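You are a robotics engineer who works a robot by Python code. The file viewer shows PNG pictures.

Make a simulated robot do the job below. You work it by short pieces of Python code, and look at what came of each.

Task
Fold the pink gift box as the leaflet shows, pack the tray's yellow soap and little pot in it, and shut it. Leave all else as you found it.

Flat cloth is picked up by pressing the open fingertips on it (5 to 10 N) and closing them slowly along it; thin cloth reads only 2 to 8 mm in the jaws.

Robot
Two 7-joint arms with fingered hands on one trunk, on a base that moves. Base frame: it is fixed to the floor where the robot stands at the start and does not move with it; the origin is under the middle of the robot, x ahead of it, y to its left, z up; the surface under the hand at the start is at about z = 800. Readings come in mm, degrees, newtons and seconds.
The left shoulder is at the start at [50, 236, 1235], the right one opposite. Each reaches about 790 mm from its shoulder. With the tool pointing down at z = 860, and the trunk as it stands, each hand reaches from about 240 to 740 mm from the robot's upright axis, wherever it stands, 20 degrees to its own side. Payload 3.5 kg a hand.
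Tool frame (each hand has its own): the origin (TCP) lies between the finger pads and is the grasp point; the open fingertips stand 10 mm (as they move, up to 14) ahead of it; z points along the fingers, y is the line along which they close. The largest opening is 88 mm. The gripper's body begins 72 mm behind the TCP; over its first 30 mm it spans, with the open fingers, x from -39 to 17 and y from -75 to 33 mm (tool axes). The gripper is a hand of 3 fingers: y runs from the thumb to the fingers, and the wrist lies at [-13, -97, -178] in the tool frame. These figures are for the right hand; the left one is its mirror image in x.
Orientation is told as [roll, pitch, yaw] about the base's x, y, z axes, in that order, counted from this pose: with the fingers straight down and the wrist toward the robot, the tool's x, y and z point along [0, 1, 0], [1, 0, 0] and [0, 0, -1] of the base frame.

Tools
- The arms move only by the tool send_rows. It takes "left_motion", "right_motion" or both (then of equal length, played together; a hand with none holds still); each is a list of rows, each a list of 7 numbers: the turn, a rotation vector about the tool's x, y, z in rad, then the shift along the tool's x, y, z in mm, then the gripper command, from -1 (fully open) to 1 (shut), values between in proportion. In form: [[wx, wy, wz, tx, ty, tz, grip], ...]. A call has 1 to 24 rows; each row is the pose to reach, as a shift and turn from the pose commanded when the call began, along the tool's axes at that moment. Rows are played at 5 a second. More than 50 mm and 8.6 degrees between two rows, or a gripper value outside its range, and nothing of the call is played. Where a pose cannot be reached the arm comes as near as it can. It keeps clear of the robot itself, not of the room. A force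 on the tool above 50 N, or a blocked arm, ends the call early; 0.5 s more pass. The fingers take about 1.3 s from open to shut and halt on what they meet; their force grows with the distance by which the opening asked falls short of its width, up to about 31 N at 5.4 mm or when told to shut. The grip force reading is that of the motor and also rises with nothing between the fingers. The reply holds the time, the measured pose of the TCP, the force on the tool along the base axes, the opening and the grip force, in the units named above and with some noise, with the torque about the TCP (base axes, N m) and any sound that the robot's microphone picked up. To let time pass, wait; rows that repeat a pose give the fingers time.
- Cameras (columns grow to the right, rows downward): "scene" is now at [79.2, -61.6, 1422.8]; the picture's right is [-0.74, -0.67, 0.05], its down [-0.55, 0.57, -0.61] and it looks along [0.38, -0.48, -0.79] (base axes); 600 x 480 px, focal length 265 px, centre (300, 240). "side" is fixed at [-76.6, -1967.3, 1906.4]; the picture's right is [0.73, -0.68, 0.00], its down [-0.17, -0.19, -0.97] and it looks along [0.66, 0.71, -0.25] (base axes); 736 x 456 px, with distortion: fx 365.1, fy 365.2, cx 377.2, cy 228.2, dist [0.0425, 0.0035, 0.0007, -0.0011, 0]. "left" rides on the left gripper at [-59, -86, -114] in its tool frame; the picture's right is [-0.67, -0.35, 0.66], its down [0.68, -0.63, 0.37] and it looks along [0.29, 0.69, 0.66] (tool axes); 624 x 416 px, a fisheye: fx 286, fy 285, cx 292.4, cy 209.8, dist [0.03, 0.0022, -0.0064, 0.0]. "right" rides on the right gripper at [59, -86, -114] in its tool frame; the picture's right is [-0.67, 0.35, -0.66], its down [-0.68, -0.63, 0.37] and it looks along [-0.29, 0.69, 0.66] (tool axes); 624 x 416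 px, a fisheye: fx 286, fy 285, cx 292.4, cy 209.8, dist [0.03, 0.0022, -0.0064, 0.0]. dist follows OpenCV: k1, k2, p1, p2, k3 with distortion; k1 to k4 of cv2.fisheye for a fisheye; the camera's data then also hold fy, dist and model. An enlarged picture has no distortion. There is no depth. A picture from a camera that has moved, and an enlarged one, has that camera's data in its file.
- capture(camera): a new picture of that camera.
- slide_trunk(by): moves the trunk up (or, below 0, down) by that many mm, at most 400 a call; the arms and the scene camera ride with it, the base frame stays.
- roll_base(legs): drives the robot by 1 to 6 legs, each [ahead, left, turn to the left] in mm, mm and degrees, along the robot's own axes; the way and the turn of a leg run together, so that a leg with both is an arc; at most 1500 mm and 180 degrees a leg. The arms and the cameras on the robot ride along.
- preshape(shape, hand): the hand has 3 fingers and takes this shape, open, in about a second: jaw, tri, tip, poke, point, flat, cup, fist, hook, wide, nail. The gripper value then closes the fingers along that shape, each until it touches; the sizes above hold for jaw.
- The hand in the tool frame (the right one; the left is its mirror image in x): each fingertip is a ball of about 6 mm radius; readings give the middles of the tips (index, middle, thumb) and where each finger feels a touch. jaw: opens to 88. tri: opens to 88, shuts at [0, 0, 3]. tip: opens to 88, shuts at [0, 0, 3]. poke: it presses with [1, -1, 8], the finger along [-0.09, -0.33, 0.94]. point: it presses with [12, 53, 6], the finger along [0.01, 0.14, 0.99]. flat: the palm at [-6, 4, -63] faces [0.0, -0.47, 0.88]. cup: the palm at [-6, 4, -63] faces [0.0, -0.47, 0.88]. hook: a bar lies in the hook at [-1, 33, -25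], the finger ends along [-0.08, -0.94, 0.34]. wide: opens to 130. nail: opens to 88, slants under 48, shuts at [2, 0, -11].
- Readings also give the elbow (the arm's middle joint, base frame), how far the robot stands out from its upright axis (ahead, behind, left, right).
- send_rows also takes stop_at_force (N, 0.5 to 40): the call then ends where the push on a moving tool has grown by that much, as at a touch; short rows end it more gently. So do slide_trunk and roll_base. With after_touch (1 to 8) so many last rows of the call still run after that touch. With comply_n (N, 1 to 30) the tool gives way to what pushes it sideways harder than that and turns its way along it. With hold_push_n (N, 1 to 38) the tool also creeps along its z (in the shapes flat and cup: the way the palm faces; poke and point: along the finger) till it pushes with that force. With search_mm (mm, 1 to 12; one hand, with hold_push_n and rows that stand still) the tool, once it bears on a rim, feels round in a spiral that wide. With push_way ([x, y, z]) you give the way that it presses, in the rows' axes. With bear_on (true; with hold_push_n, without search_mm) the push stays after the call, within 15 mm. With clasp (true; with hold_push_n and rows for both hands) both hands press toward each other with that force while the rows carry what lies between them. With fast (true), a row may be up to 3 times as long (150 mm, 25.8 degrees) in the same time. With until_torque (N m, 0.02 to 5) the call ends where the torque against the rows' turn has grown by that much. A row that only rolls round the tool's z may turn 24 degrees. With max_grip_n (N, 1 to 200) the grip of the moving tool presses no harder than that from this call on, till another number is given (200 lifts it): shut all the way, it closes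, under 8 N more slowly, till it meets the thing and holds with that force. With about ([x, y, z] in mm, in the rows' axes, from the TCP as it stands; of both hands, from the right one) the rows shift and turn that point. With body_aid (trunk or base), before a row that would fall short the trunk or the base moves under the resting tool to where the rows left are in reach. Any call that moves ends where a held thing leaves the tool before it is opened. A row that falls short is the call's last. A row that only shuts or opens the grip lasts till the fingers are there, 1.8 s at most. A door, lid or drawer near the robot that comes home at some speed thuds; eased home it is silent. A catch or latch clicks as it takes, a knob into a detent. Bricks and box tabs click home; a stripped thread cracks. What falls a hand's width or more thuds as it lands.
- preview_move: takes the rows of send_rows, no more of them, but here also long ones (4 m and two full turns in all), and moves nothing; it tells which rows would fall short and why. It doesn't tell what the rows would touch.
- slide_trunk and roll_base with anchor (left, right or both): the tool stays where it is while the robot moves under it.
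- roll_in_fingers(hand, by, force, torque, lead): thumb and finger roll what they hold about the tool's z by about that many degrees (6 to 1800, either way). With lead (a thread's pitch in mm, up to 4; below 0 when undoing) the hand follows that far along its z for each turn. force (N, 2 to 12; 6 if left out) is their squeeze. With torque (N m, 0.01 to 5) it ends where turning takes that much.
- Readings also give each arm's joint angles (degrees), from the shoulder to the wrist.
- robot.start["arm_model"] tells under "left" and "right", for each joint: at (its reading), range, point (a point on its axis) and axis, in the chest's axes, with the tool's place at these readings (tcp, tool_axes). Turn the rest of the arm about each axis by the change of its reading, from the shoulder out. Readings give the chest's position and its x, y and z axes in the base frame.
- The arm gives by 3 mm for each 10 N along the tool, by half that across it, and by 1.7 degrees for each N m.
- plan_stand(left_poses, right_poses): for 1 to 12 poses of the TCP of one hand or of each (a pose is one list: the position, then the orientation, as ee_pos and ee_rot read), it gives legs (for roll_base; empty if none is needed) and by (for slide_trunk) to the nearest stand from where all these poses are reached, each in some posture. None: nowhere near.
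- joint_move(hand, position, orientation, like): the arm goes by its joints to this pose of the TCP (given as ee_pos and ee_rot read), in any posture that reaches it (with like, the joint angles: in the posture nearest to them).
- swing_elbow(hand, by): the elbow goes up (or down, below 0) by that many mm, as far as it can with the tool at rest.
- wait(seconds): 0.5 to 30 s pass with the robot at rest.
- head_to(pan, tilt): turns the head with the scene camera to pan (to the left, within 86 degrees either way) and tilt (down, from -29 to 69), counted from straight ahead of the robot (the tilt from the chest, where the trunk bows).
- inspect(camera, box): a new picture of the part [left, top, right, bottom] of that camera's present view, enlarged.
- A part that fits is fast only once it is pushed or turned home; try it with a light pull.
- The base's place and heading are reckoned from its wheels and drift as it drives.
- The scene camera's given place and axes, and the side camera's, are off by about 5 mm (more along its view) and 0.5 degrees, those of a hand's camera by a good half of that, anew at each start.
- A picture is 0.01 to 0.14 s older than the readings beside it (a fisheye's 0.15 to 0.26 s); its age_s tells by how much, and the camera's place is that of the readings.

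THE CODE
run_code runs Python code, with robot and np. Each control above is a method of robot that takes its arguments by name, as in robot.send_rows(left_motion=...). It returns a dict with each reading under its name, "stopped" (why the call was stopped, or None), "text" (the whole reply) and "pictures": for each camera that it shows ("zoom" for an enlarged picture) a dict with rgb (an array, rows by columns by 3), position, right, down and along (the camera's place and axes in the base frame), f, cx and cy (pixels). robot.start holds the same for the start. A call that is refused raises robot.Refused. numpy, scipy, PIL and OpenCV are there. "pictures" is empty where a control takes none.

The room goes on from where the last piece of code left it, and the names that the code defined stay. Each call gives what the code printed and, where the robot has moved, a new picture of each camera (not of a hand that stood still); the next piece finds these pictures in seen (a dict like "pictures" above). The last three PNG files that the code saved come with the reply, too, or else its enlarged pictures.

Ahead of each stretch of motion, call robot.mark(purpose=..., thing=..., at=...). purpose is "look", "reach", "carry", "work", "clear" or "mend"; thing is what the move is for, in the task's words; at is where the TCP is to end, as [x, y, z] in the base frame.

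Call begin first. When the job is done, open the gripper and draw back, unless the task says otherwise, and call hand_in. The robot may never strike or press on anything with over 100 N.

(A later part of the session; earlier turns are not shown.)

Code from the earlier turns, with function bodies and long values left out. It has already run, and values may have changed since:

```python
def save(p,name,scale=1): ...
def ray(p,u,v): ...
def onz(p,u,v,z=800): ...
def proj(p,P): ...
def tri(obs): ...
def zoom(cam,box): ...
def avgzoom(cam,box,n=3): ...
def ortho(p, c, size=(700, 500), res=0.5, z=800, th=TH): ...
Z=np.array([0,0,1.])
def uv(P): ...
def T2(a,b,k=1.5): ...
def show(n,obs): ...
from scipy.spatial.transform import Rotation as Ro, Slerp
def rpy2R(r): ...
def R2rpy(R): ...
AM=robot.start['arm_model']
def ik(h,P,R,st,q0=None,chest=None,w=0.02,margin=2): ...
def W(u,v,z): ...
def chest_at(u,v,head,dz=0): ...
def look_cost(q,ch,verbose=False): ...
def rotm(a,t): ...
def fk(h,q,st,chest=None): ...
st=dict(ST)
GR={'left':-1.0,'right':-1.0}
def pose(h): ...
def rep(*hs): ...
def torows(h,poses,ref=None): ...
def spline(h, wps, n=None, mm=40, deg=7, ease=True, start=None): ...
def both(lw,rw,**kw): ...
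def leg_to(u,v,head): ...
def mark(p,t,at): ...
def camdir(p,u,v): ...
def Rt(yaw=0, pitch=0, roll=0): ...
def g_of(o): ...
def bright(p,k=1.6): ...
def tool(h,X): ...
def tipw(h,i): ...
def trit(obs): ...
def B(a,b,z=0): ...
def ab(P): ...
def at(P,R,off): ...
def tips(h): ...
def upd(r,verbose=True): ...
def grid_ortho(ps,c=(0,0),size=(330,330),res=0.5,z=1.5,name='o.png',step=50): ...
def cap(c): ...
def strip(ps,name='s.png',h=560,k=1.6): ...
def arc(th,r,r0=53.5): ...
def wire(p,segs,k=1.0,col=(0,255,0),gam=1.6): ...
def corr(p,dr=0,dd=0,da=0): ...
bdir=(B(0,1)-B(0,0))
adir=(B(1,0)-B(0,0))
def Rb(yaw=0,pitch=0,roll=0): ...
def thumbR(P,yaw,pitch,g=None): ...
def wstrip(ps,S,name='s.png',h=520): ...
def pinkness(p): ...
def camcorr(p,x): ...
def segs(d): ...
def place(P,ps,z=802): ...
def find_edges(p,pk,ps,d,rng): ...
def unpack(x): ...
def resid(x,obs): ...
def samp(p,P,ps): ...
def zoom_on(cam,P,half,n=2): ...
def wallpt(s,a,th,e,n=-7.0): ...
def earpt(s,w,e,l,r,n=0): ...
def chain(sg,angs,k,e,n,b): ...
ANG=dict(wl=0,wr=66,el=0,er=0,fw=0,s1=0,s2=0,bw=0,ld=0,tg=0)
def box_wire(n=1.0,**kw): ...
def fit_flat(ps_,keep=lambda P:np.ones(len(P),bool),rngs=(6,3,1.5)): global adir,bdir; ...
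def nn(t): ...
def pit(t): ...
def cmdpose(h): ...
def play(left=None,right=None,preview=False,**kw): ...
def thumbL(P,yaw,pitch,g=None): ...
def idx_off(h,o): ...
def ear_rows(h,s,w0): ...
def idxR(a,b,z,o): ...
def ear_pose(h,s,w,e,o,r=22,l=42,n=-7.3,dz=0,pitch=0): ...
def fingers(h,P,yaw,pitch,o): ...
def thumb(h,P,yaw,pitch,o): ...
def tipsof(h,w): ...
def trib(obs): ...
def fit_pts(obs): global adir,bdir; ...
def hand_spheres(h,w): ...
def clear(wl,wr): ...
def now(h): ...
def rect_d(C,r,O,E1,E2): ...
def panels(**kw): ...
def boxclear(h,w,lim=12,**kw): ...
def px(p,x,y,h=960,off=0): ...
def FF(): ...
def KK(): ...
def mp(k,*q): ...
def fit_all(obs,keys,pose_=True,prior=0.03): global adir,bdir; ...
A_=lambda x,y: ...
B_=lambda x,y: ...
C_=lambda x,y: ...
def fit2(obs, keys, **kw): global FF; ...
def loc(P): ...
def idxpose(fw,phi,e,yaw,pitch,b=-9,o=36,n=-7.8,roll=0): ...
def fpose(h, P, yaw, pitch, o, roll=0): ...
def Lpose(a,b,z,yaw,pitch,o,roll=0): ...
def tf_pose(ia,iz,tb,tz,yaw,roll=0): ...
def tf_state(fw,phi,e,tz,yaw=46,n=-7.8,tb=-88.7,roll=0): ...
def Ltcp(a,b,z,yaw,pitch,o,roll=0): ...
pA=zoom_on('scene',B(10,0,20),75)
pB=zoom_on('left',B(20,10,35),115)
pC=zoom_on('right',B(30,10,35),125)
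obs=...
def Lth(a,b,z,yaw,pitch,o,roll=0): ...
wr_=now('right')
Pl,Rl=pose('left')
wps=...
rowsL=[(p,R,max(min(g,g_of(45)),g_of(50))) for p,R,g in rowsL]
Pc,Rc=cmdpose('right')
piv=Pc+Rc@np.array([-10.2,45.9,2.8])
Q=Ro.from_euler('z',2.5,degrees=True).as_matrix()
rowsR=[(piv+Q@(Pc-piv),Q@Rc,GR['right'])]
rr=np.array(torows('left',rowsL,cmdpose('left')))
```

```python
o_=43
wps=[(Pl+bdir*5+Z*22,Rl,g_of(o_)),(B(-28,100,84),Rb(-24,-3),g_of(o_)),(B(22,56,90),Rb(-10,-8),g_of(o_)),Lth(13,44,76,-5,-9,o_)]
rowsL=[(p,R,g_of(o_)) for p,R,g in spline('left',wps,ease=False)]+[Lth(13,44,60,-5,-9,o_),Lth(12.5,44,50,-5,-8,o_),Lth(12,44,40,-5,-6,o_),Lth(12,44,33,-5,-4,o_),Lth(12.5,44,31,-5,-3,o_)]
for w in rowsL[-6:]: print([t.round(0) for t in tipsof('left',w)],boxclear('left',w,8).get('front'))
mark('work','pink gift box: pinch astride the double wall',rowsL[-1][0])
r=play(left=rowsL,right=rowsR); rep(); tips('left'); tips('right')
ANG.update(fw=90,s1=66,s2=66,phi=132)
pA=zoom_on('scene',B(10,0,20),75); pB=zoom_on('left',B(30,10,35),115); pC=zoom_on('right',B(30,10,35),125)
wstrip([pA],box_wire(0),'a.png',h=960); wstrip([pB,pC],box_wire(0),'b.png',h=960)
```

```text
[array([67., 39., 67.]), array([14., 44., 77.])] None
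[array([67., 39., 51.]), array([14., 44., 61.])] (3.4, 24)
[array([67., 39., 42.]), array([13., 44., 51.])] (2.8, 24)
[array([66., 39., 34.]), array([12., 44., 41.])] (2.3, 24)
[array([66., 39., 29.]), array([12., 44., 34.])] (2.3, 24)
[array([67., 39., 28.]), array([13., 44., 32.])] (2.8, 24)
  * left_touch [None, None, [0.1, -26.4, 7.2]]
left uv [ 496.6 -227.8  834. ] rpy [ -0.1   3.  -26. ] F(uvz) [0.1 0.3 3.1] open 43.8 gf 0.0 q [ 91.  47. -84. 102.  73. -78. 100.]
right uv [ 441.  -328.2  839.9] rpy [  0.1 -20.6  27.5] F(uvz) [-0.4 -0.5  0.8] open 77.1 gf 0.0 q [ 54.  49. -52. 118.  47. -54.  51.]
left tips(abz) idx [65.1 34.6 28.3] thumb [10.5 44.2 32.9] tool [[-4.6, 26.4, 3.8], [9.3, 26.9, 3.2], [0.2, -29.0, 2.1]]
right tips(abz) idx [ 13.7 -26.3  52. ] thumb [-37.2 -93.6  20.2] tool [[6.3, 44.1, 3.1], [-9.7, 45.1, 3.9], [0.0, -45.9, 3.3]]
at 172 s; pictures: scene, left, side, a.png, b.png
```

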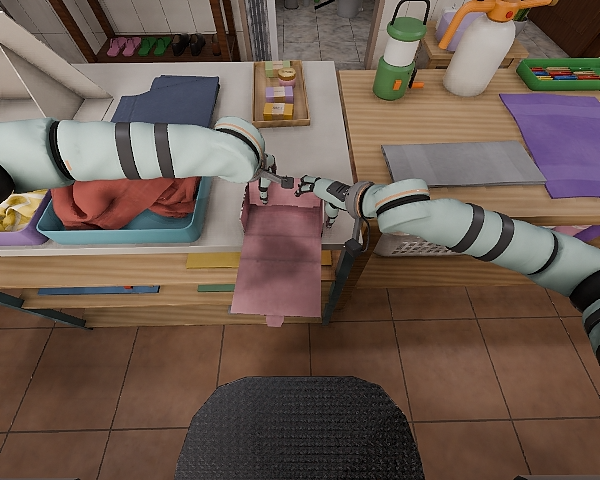

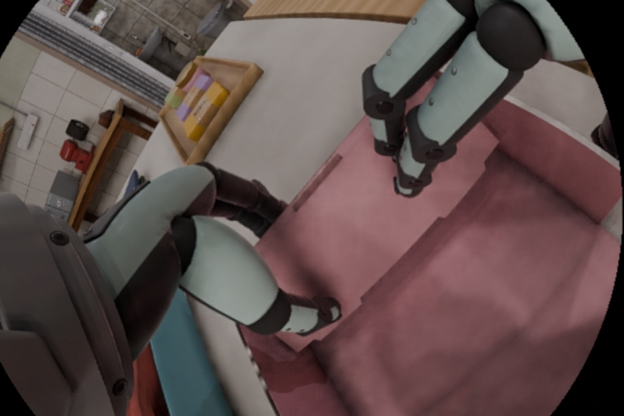

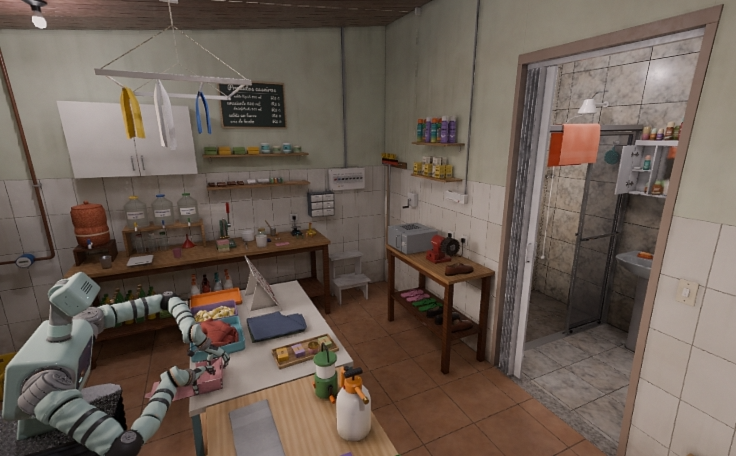

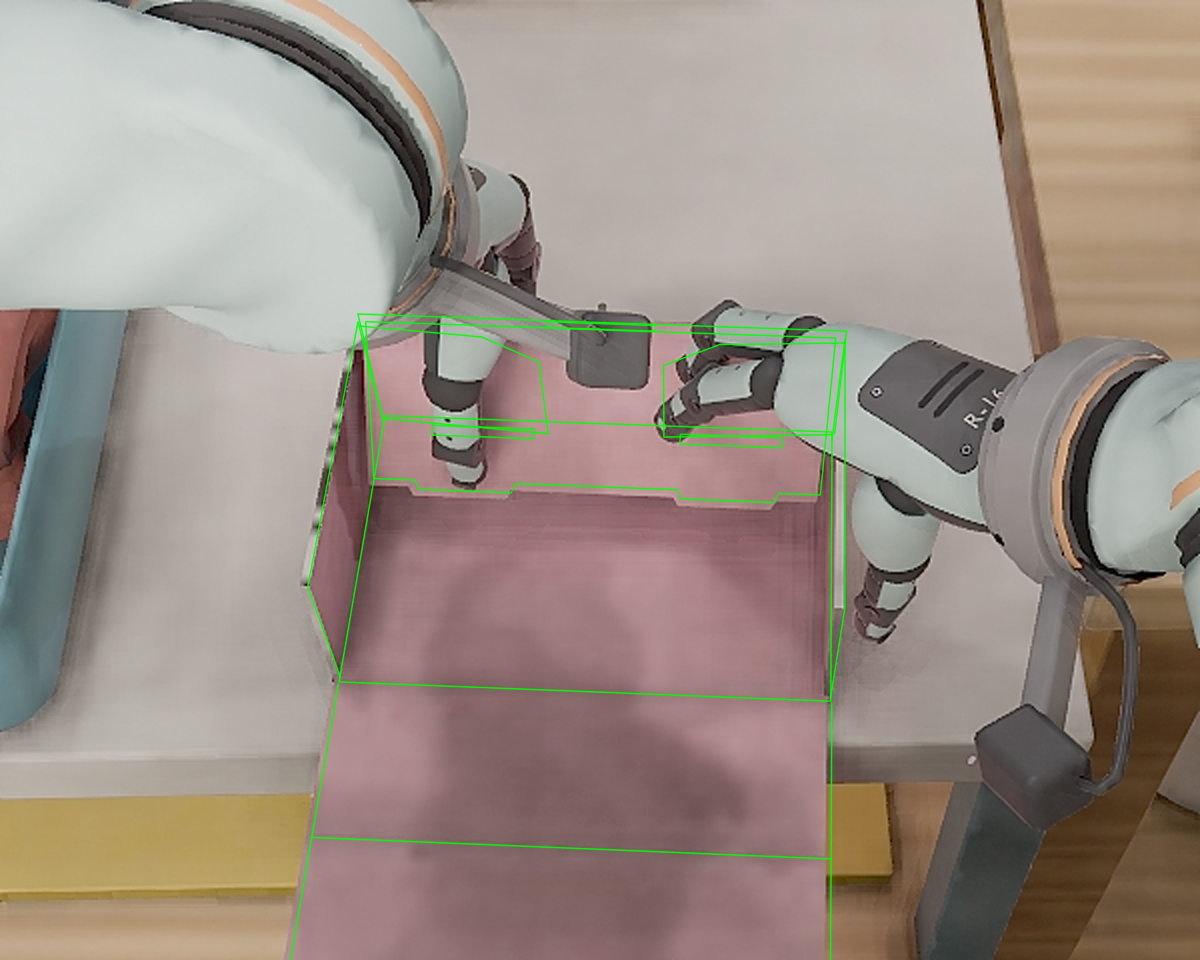

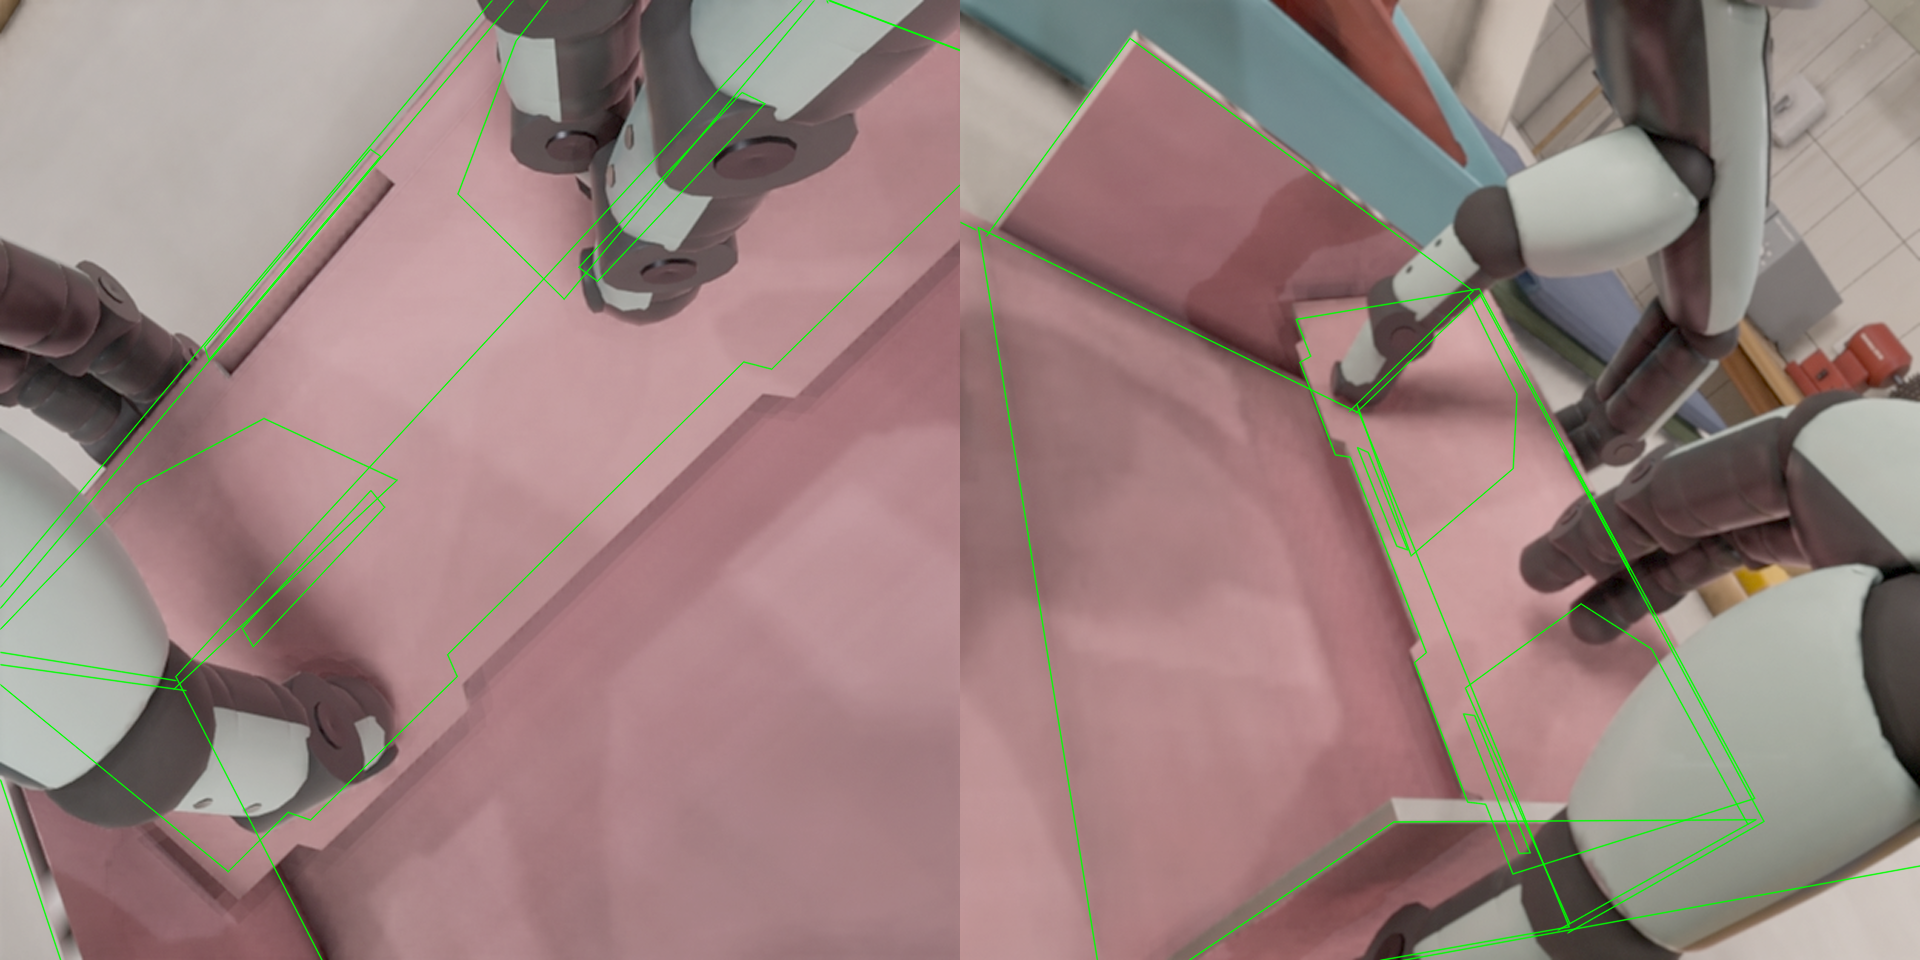

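```python
rowsL=[Lth(17,44,27.5,-5,-2,37),Lth(26,43.5,22,-5,0,27),Lth(35,43,19.5,-5,0,17),Lth(41.5,42.5,20,-5,-3,9)]
Pe,Re,_=Lth(42.3,42.5,21,-5,-5,8.5); rowsL+=[(Pe,Re,1.0)]*2
def Rmid(a,b,z,yaw,pitch,o,roll=0):
    R=Rb(yaw,pitch,roll); return (at(B(a,b,z),R,[-9.5,o/2+6.2,3.2]),R,g_of(o))
rowsR=[Rmid(27,-39,60,48,21,78),Rmid(36,-42,68,48,20,78),Rmid(46,-45,72,48,19,78),Rmid(52,-46,71,48,18,78),Rmid(52.5,-46,69,48,18,78),Rmid(52.5,-46,69,48,18,78)]
print([clear(a,b) for a,b in zip(rowsL,rowsR)],[boxclear('right',w,8,s1=90,s2=90) for w in rowsR[2:5]],tipsof('right',rowsR[-1]))
t=play(left=rowsL,right=rowsR,preview=True)
if 'every row' in t:
    mark('work','pink gift box: press the inner wall out against the ears',rowsL[-1][0])
    r=play(left=rowsL,right=rowsR,max_grip_n=28); rep(); tips('left'); tips('right')
    ANG.update(fw=90,s1=90,s2=90,phi=180)
    pA=zoom_on('scene',B(10,0,20),75); pB=zoom_on('left',B(48,-10,25),90); pC=zoom_on('right',B(48,10,25),105)
    wstrip([pA],box_wire(0),'a.png',h=960); strip([pB,pC],'b.png',h=960)
```

```text
[(36, 0, 11), (38, 0, 18), (43, 0, 11), (42, 0, 11), (40, 0, 18), (40, 0, 18)] [{}, {}, {'front': (6.7, 31), 'inner': (6.2, 31)}] (array([ 45. , -40.2,  69. ]), array([ -12.3, -103.8,   42.7]))
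every row is in reach
  * left_touch [[-4.9, 11.0, 2.9], [9.7, 10.1, 3.4], [-0.2, -11.5, 2.6]]
left uv [ 510.2 -229.6  822.9] rpy [ -0.1   4.7 -26. ] F(uvz) [ 0.4  0.  -0.5] open 19.4 gf 16.4 q [ 90.  45. -84.  97.  75. -75.  96.]
right uv [ 466.4 -340.1  859. ] rpy [  0.  -17.8  27. ] F(uvz) [0.5 0.6 0.3] open 77.1 gf 0.0 q [ 61.  51. -53. 114.  56. -55.  48.]
left tips(abz) idx [66.2 34.6 18.2] thumb [37.9 40.6 21.3] tool [[-4.8, 13.8, 3.1], [9.0, 13.6, 3.2], [-1.3, -15.1, 2.3]]
right tips(abz) idx [ 40.6 -36.3  69. ] thumb [ -12.  -104.2   41.3] tool [[6.3, 44.1, 3.1], [-9.7, 45.1, 3.9], [0.0, -45.9, 3.3]]
at 175 s; pictures: scene, right, left, side, a.png, b.png
```

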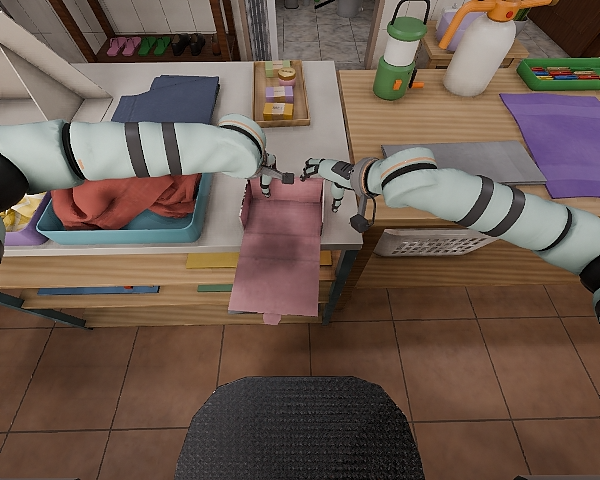

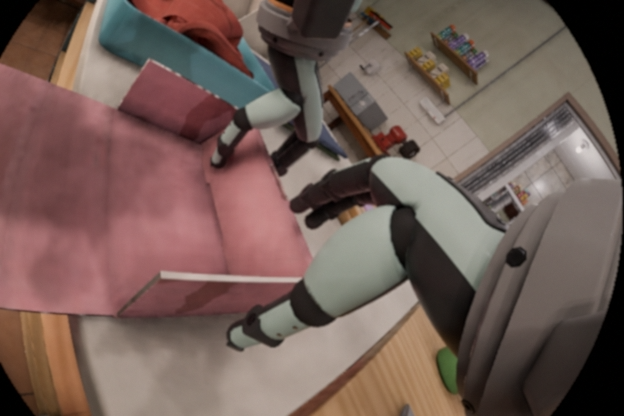

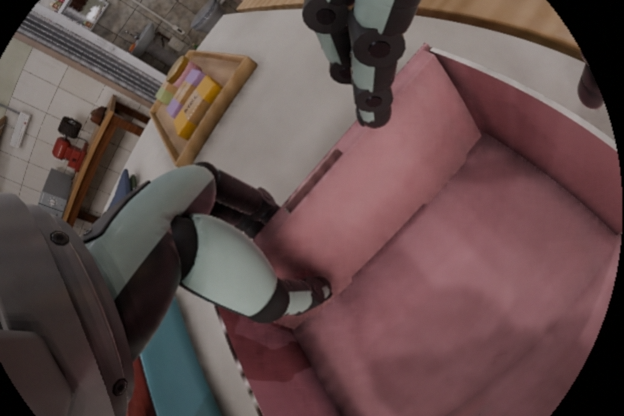

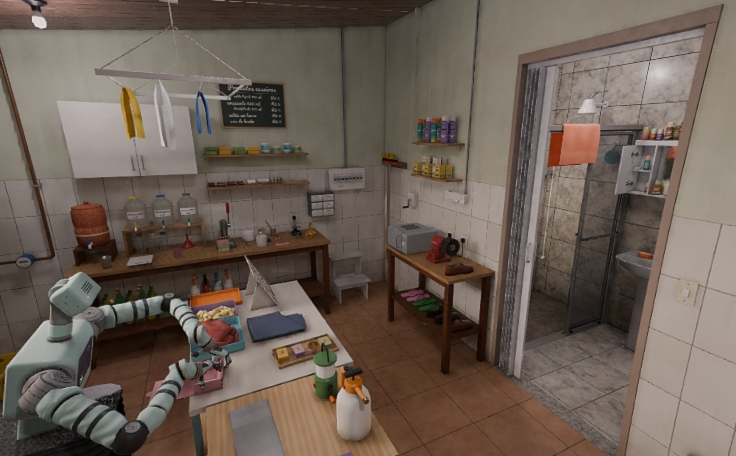

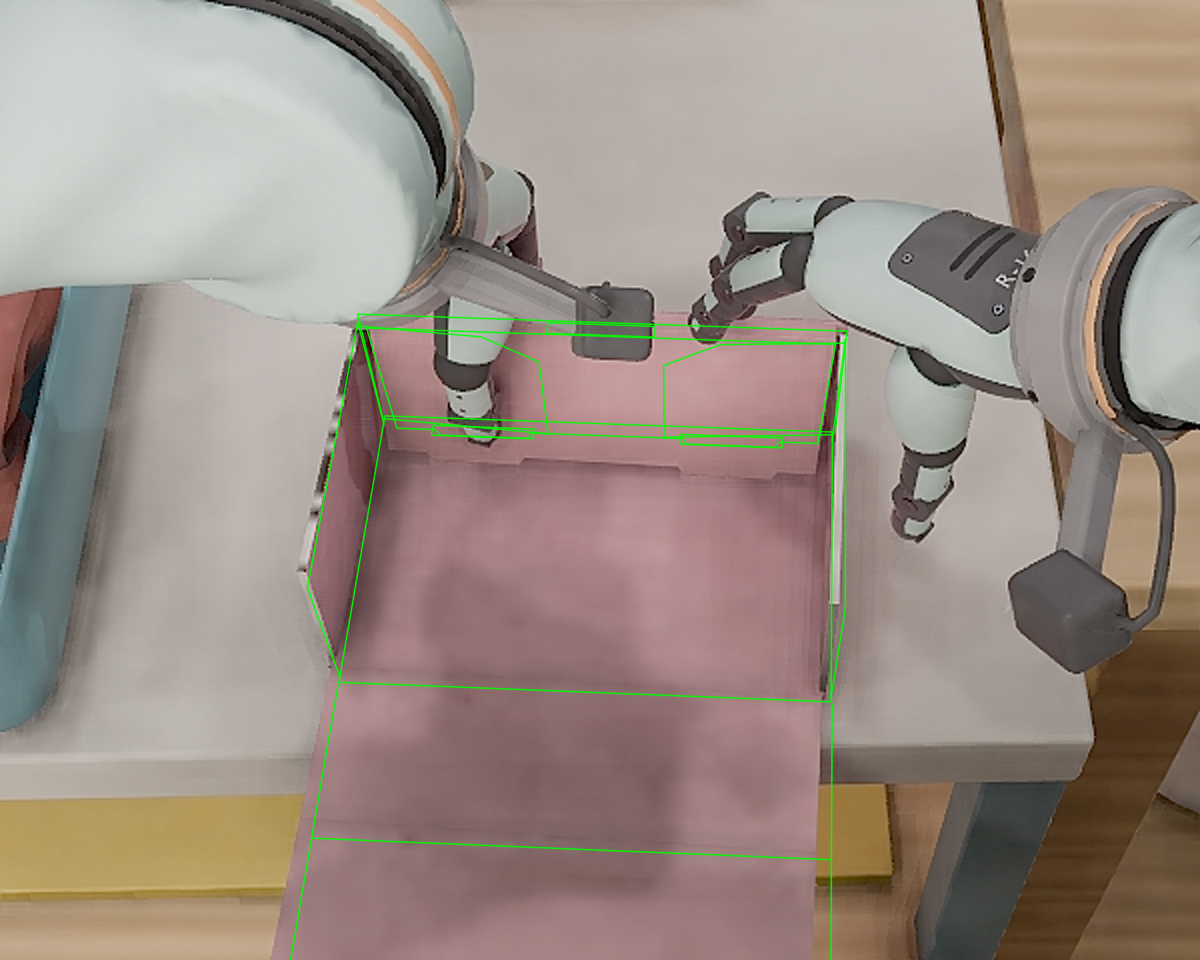

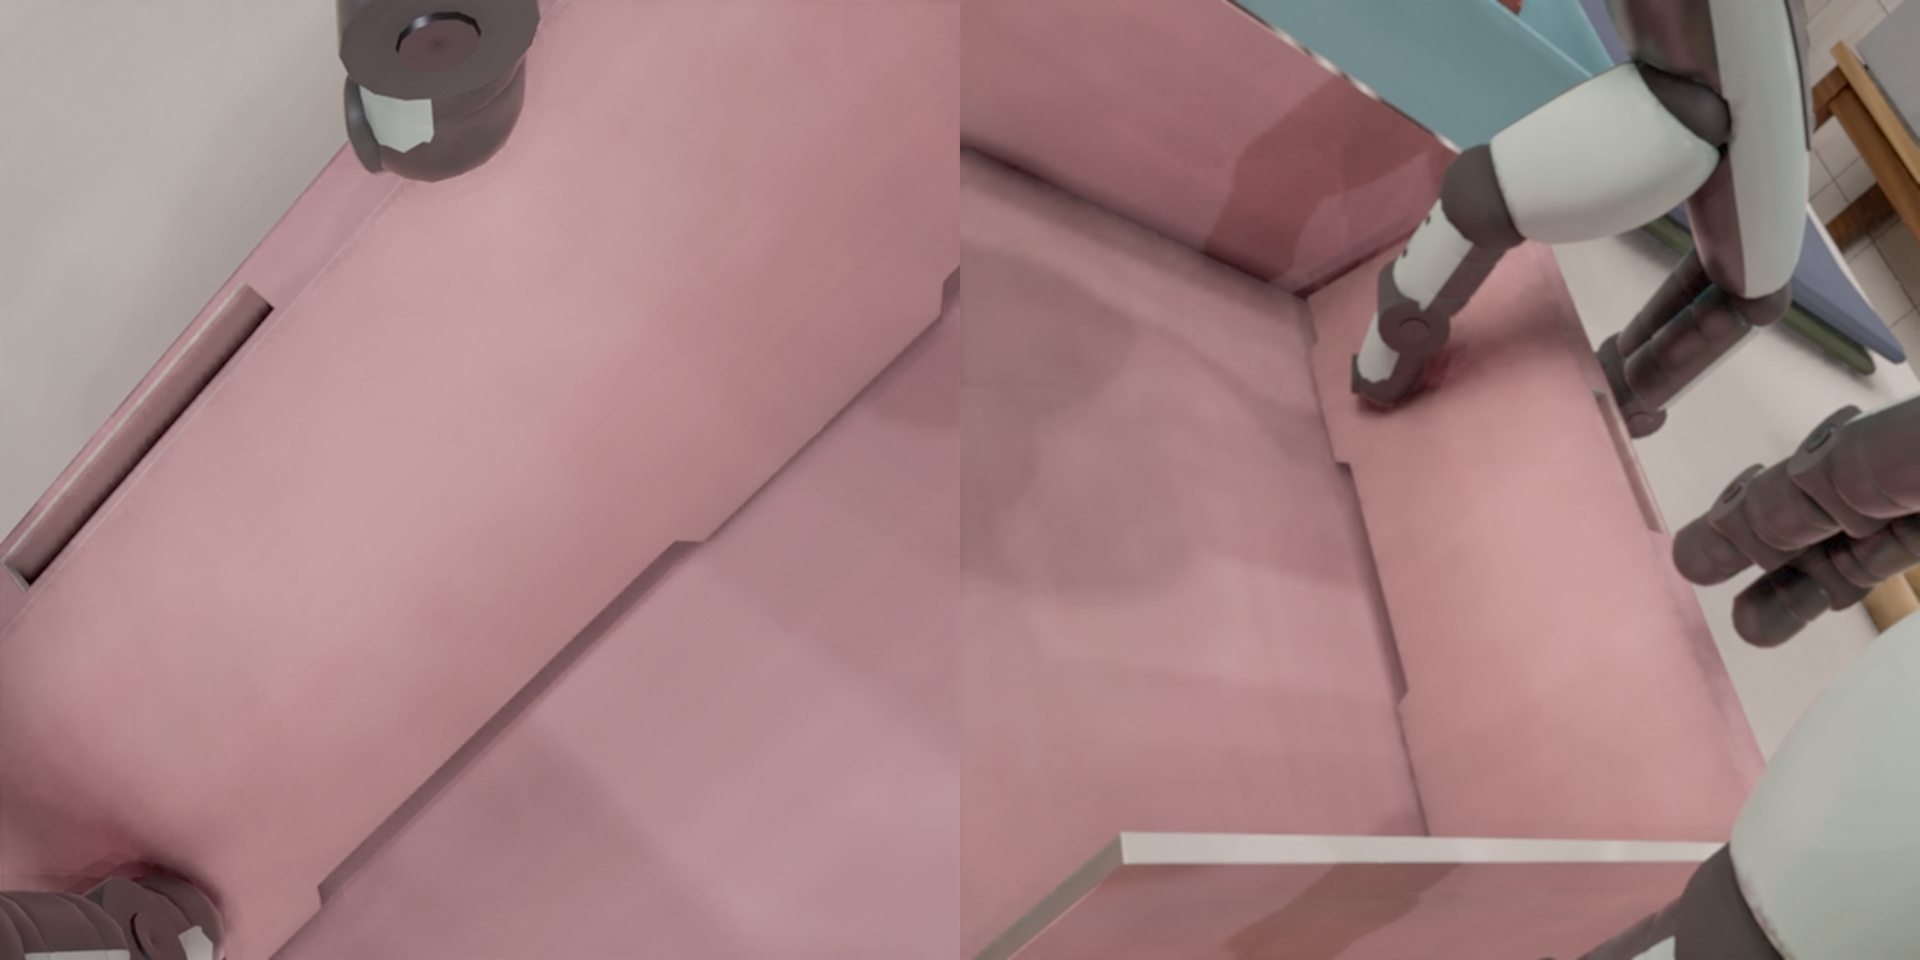

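```python
obs=[(pA,A_(823,699),('B',-56.8,-81.3,2)),(pA,A_(816,856),('B',-113.4,-81.7,2)),(pA,A_(298,824),('B',-113.4,81.7,2)),(pA,A_(332,669),('B',-56.8,81.3,2)),
(pA,A_(836,604),('wr',-54.6,53.4,0)),(pA,A_(303,570),('wl',-54.6,53.4,0)),
(pA,A_(524,459),('F',2,52,-1.25,27.5)),(pA,A_(679,467),('F',2,52,-1.25,-27.5)),(pA,A_(815,474),('F',2,52,-1.25,-76)),
(pC,C_(1350,463),('F',2,52,-1.25,27.5)),(pC,C_(1407,691),('F',2,52,-1.25,-27.5)),(pC,C_(1124,848),('wr',-54.6,53.4,0)),(pC,C_(1597,391),('F',1,3,-1.25,18)),(pC,C_(1660,532),('F',1,3,-1.25,-18)),
(pB,B_(676,541),('F',2,52,-1.25,-27.5)),(pB,B_(318,886),('F',2,52,-1.25,27.5)),(pB,B_(259,296),('F',1,3,-1.25,-18)),(pB,B_(19,576),('F',1,3,-1.25,18))]
ANG.update(phi=160)
fit2(obs,['fw','phi','wl','wr']); tips('left'); print(ab(chain(1,FF(),2,55.1,0,0)))
print(r['text'][:1500])
```

```text
pose [ 457.4 -265.3   -5.1] {'fw': 92.2, 'phi': 160.2, 'wl': 90.4, 'wr': 89.4}
[0.5 0.4 0.8 0.1 0.5 1.2 0.5 0.8 1.  1.1 1.4 0.5 2.6 1.7 1.7 0.6 1.7 0.6]
left tips(abz) idx [62.6 34.6 18.2] thumb [34.1 39.9 21.3] tool [[-4.8, 13.8, 3.1], [9.0, 13.6, 3.2], [-1.3, -15.1, 2.3]]
[31.6 -0.   2.8]
clock: 174.8
left_ee_pos: [418.2, -371.7, 822.9]
left_ee_rot: [-0.1, 4.7, -26.0]
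left_wrist_force: [0.4, -0.1, -0.5]
left_torque: [-0.03, 0.0, 0.04]
left_opening: 19.4
left_grip_force: 16.4
left_shape: jaw
left_fingertips: [[-4.8, 13.8, 3.1], [9.0, 13.6, 3.2], [-1.3, -15.1, 2.3]]
left_touch: [[-4.9, 11.0, 2.9], [9.7, 10.1, 3.4], [-0.2, -11.5, 2.6]]
left_joint angles: [90.1, 45.2, -83.7, 96.8, 74.6, -75.4, 95.6]
left_elbow: [316.1, -44.8, 1081.9]
right_ee_pos: [343.4, -464.0, 859.0]
right_ee_rot: [0.0, -17.8, 27.0]
right_wrist_force: [0.6, 0.4, 0.3]
right_torque: [0.0, -0.01, -0.02]
right_opening: 77.1
right_grip_force: 0.0
right_shape: jaw
right_fingertips: [[6.3, 44.1, 3.1], [-9.7, 45.1, 3.9], [0.0, -45.9, 3.3]]
right_joint angles: [60.6, 51.1, -53.0, 114.4, 56.5, -55.1, 48.2]
right_elbow: [16.3, -745.8, 978.7]
left joints allow a turn about the tool's z of: [120.0, -100.0]
right joints allow a turn about the tool's z of: [90.0, -200.0]
trunk travel left (down, up): [-174.0, 280.0]
robot x, y, heading: [-153.7, -252.8, -18.0]
stands out: [628.0, 255.0, 411.0, 482.0]
chest position: [-115.0, -267.3, 1093.8]
chest axes: [[0.9295, -0.3037, -0.2093], [0.3106, 0.9505, 0.0003], [0.1988, -0.0652, 0.9779]]
head pan, tilt: [-0.1, 48.0]
at 175 s; pictures: none, as the robot has not moved
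```

```python
Pl,Rl=pose('left')
rowsL=[(Pl+adir*1,Rl,1.0),(Pl+adir*2,Rl,1.0),(Pl+adir*2,Rl,1.0)]
r=play(left=rowsL,max_grip_n=200); rep('left'); tips('left')
pA=zoom_on('scene',B(10,0,20),75); pB=zoom_on('left',B(48,-10,25),90); pC=zoom_on('right',B(48,10,25),105)
strip([pB,pC],'b.png',h=960)
```

```text
* left_touch [[-7.7, 10.2, 3.9], [9.9, 10.1, 2.8], [0.0, -12.3, 3.2]]
left uv [ 511.2 -230.   823.1] rpy [ -0.1   4.7 -26. ] F(uvz) [0.8 0.4 1.7] open 15.4 gf 24.9 q [ 90.  45. -84.  96.  75. -75.  95.]
left tips(abz) idx [63.  32.8 19.1] thumb [35.1 39.6 21.5] tool [[-6.4, 13.3, 2.4], [8.7, 12.7, 3.1], [-1.3, -15.1, 2.3]]
at 176 s; pictures: scene, left, side, b.png
```

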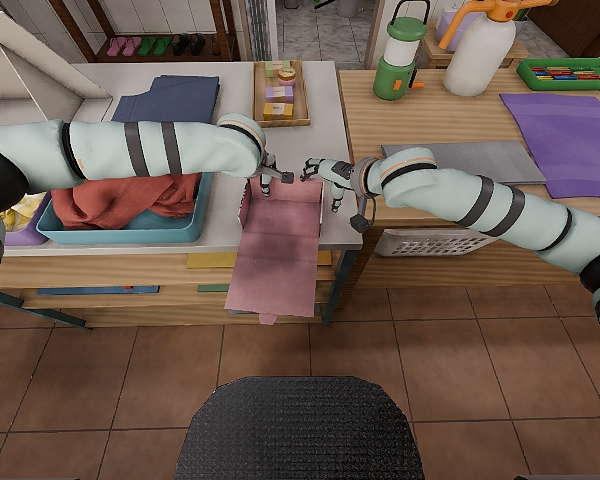

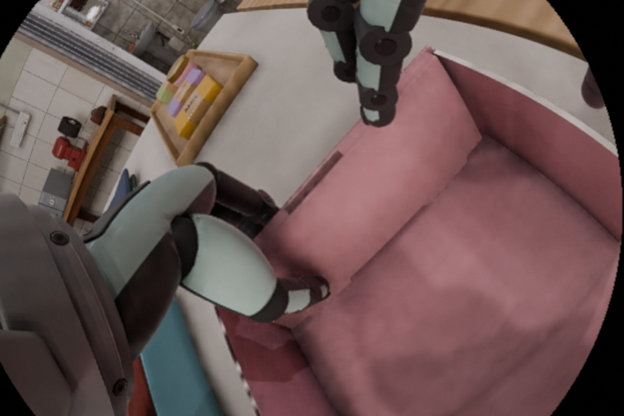

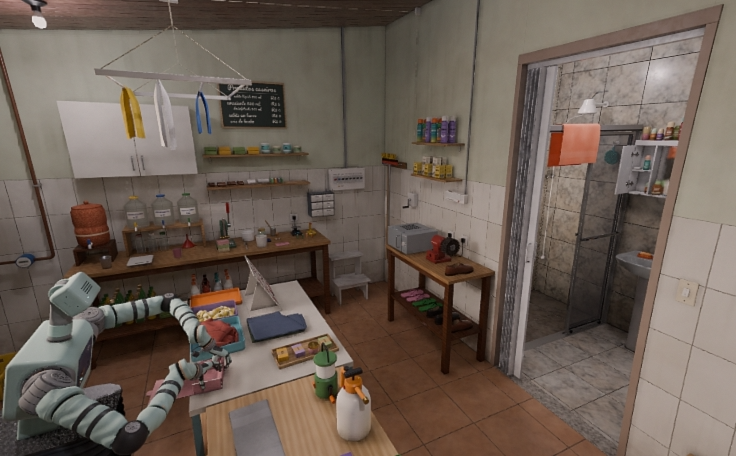

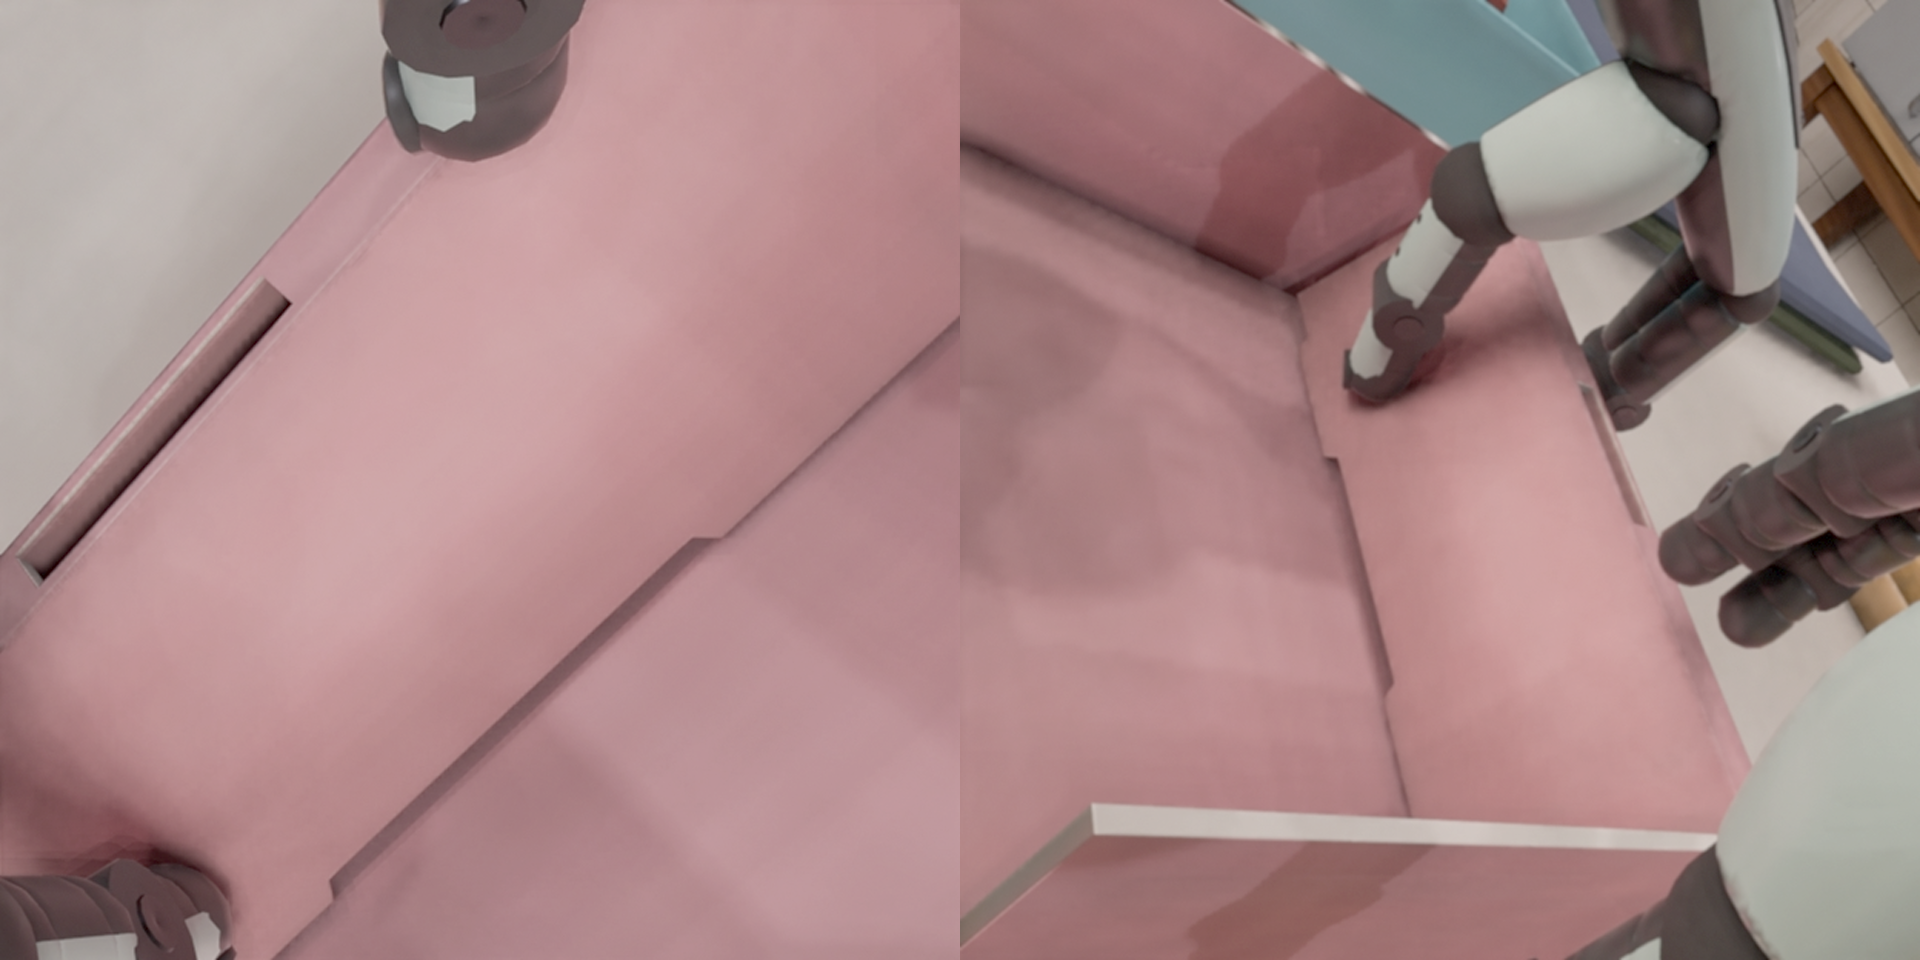

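```python
print(st['left_torque'])
obs=[(pA,A_(823,699),('B',-56.8,-81.3,2))]
# the box turned a little with the squeeze: take its pose from the lid's corners in the scene picture
p1=zoom_on('scene',B(-90,0,0),120); wstrip([p1],box_wire(0),'a.png',h=960)
```

```text
[0.01, 0.02, 0.05]
at 176 s; pictures: a.png
```

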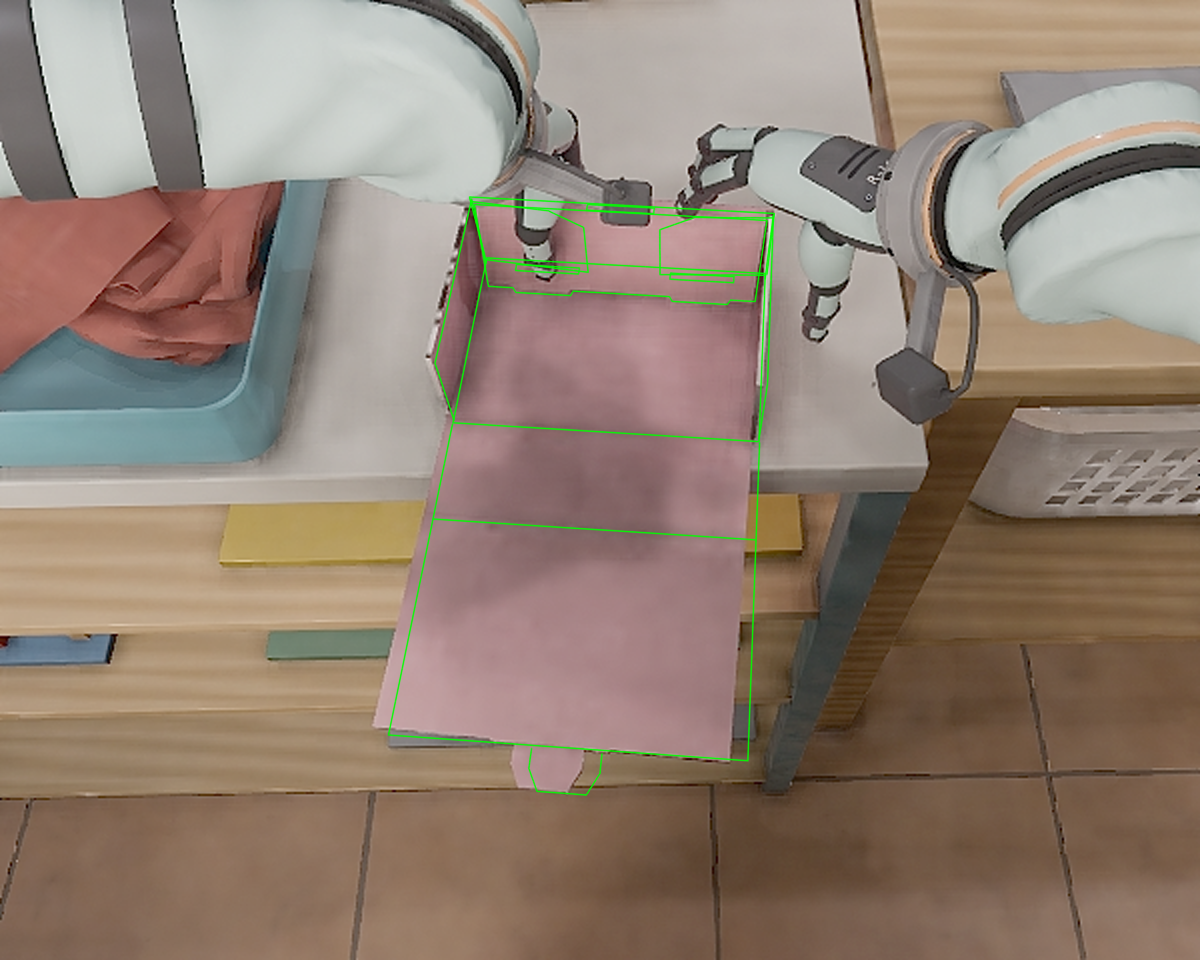

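```python
def fit_lid(p,l,r,extra=[]):
    fit2([(p,px(p,*l),('B',-222.9,81.7,2)),(p,px(p,*r),('B',-222.9,-81.7,2))]+[(p,px(p,*x),q) for x,q in extra],[])
fit_lid(p1,(373.5,725),(729.5,759),[((754,439),('B',-56.8,-81.3,2)),((447,415),('B',-56.8,81.3,2)),((761,384),('wr',-54.6,53.4,0)),((429,356),('wl',-54.6,53.4,0))])
tips('left')
def Lpin(fa,b,tz,yaw,pitch,o):
    # fingers' balls at a=fa, thumb ball at height tz
    R=Rb(yaw,pitch); P=at(B(fa,b,0),R,[2.2,o/2+5.8,3.2]); P[2]=800.5+tz-(R@np.array([0,-o/2-6.3,2.8]))[2]; return (P,R,g_of(o))
rowsL=[Lpin(63.5,39,20,-1,-3,24),Lpin(63.5,39,14.5,0,4,26),Lpin(63.5,39,11.5,0,10,27)]
for o_,p_ in((20,11),(14,11),(10,11)):
    P,R,_=Lpin(63.3,39,11.8,0,p_,o_); rowsL.append((P,R,1.0))
rowsL+=rowsL[-1:]*2
for w in rowsL[:3]: print([t.round(1) for t in tipsof('left',w)],clear(w,now('right')),boxclear('left',w,4))
t=play(left=rowsL,preview=True)
if 'every row' in t:
    mark('work','pink gift box: press the inner wall out against the ears',rowsL[-1][0])
    r=play(left=rowsL,max_grip_n=200); rep('left'); tips('left')
    pA=zoom_on('scene',B(10,0,20),75); pB=zoom_on('left',B(48,-10,25),90); pC=zoom_on('right',B(48,10,25),105)
    strip([pB,pC],'b.png',h=960)
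```

```text
pose [ 459.4 -263.7   -6.6] {}
[0.5 0.5 1.5 0.6 0.7 0.3]
left tips(abz) idx [60.4 32.6 19.1] thumb [32.3 38.6 21.5] tool [[-6.4, 13.3, 2.4], [8.7, 12.7, 3.1], [-1.3, -15.1, 2.3]]
[array([63.2, 36.8, 17.9]), array([27.8, 37.4, 21.3])] (38, 0, 11) {'front': (-0.8, 24), 'inner': (0.3, 17)}
[array([63.2, 36.8, 16.9]), array([25.7, 36.8, 15.8])] (46, 0, 11) {'front': (-0.7, 31), 'inner': (0.7, 17), 'tabL': (3.2, 17)}
[array([63.2, 36.8, 18. ]), array([25. , 36.8, 12.8])] (51, 11, 24) {'floor': (3.0, 17), 'front': (-0.7, 24), 'inner': (0.4, 17), 'tabL': (1.4, 17)}
every row is in reach
  * left_mean force [-1.87, 0.23, 4.3]
  * left_touch [[-6.3, 6.2, 1.1], [10.2, 8.1, 1.4], [0.2, -3.0, 0.5]]
  * right_mean force [-0.02, -0.04, 0.11]
left uv [ 514.7 -233.2  818.2] rpy [  0.1 -10.8 -24.3] F(uvz) [-2.4 -0.6  4.8] open 11.3 gf 30.8 q [ 86.  46. -85. 104.  51. -78. 113.]
left tips(abz) idx [61.2 29.8 16.8] thumb [46.3 37.7 16.5] tool [[-6.8, 9.5, 2.7], [9.3, 10.8, 2.0], [1.0, -5.3, 0.2]]
at 178 s; pictures: scene, left, side, b.png
```

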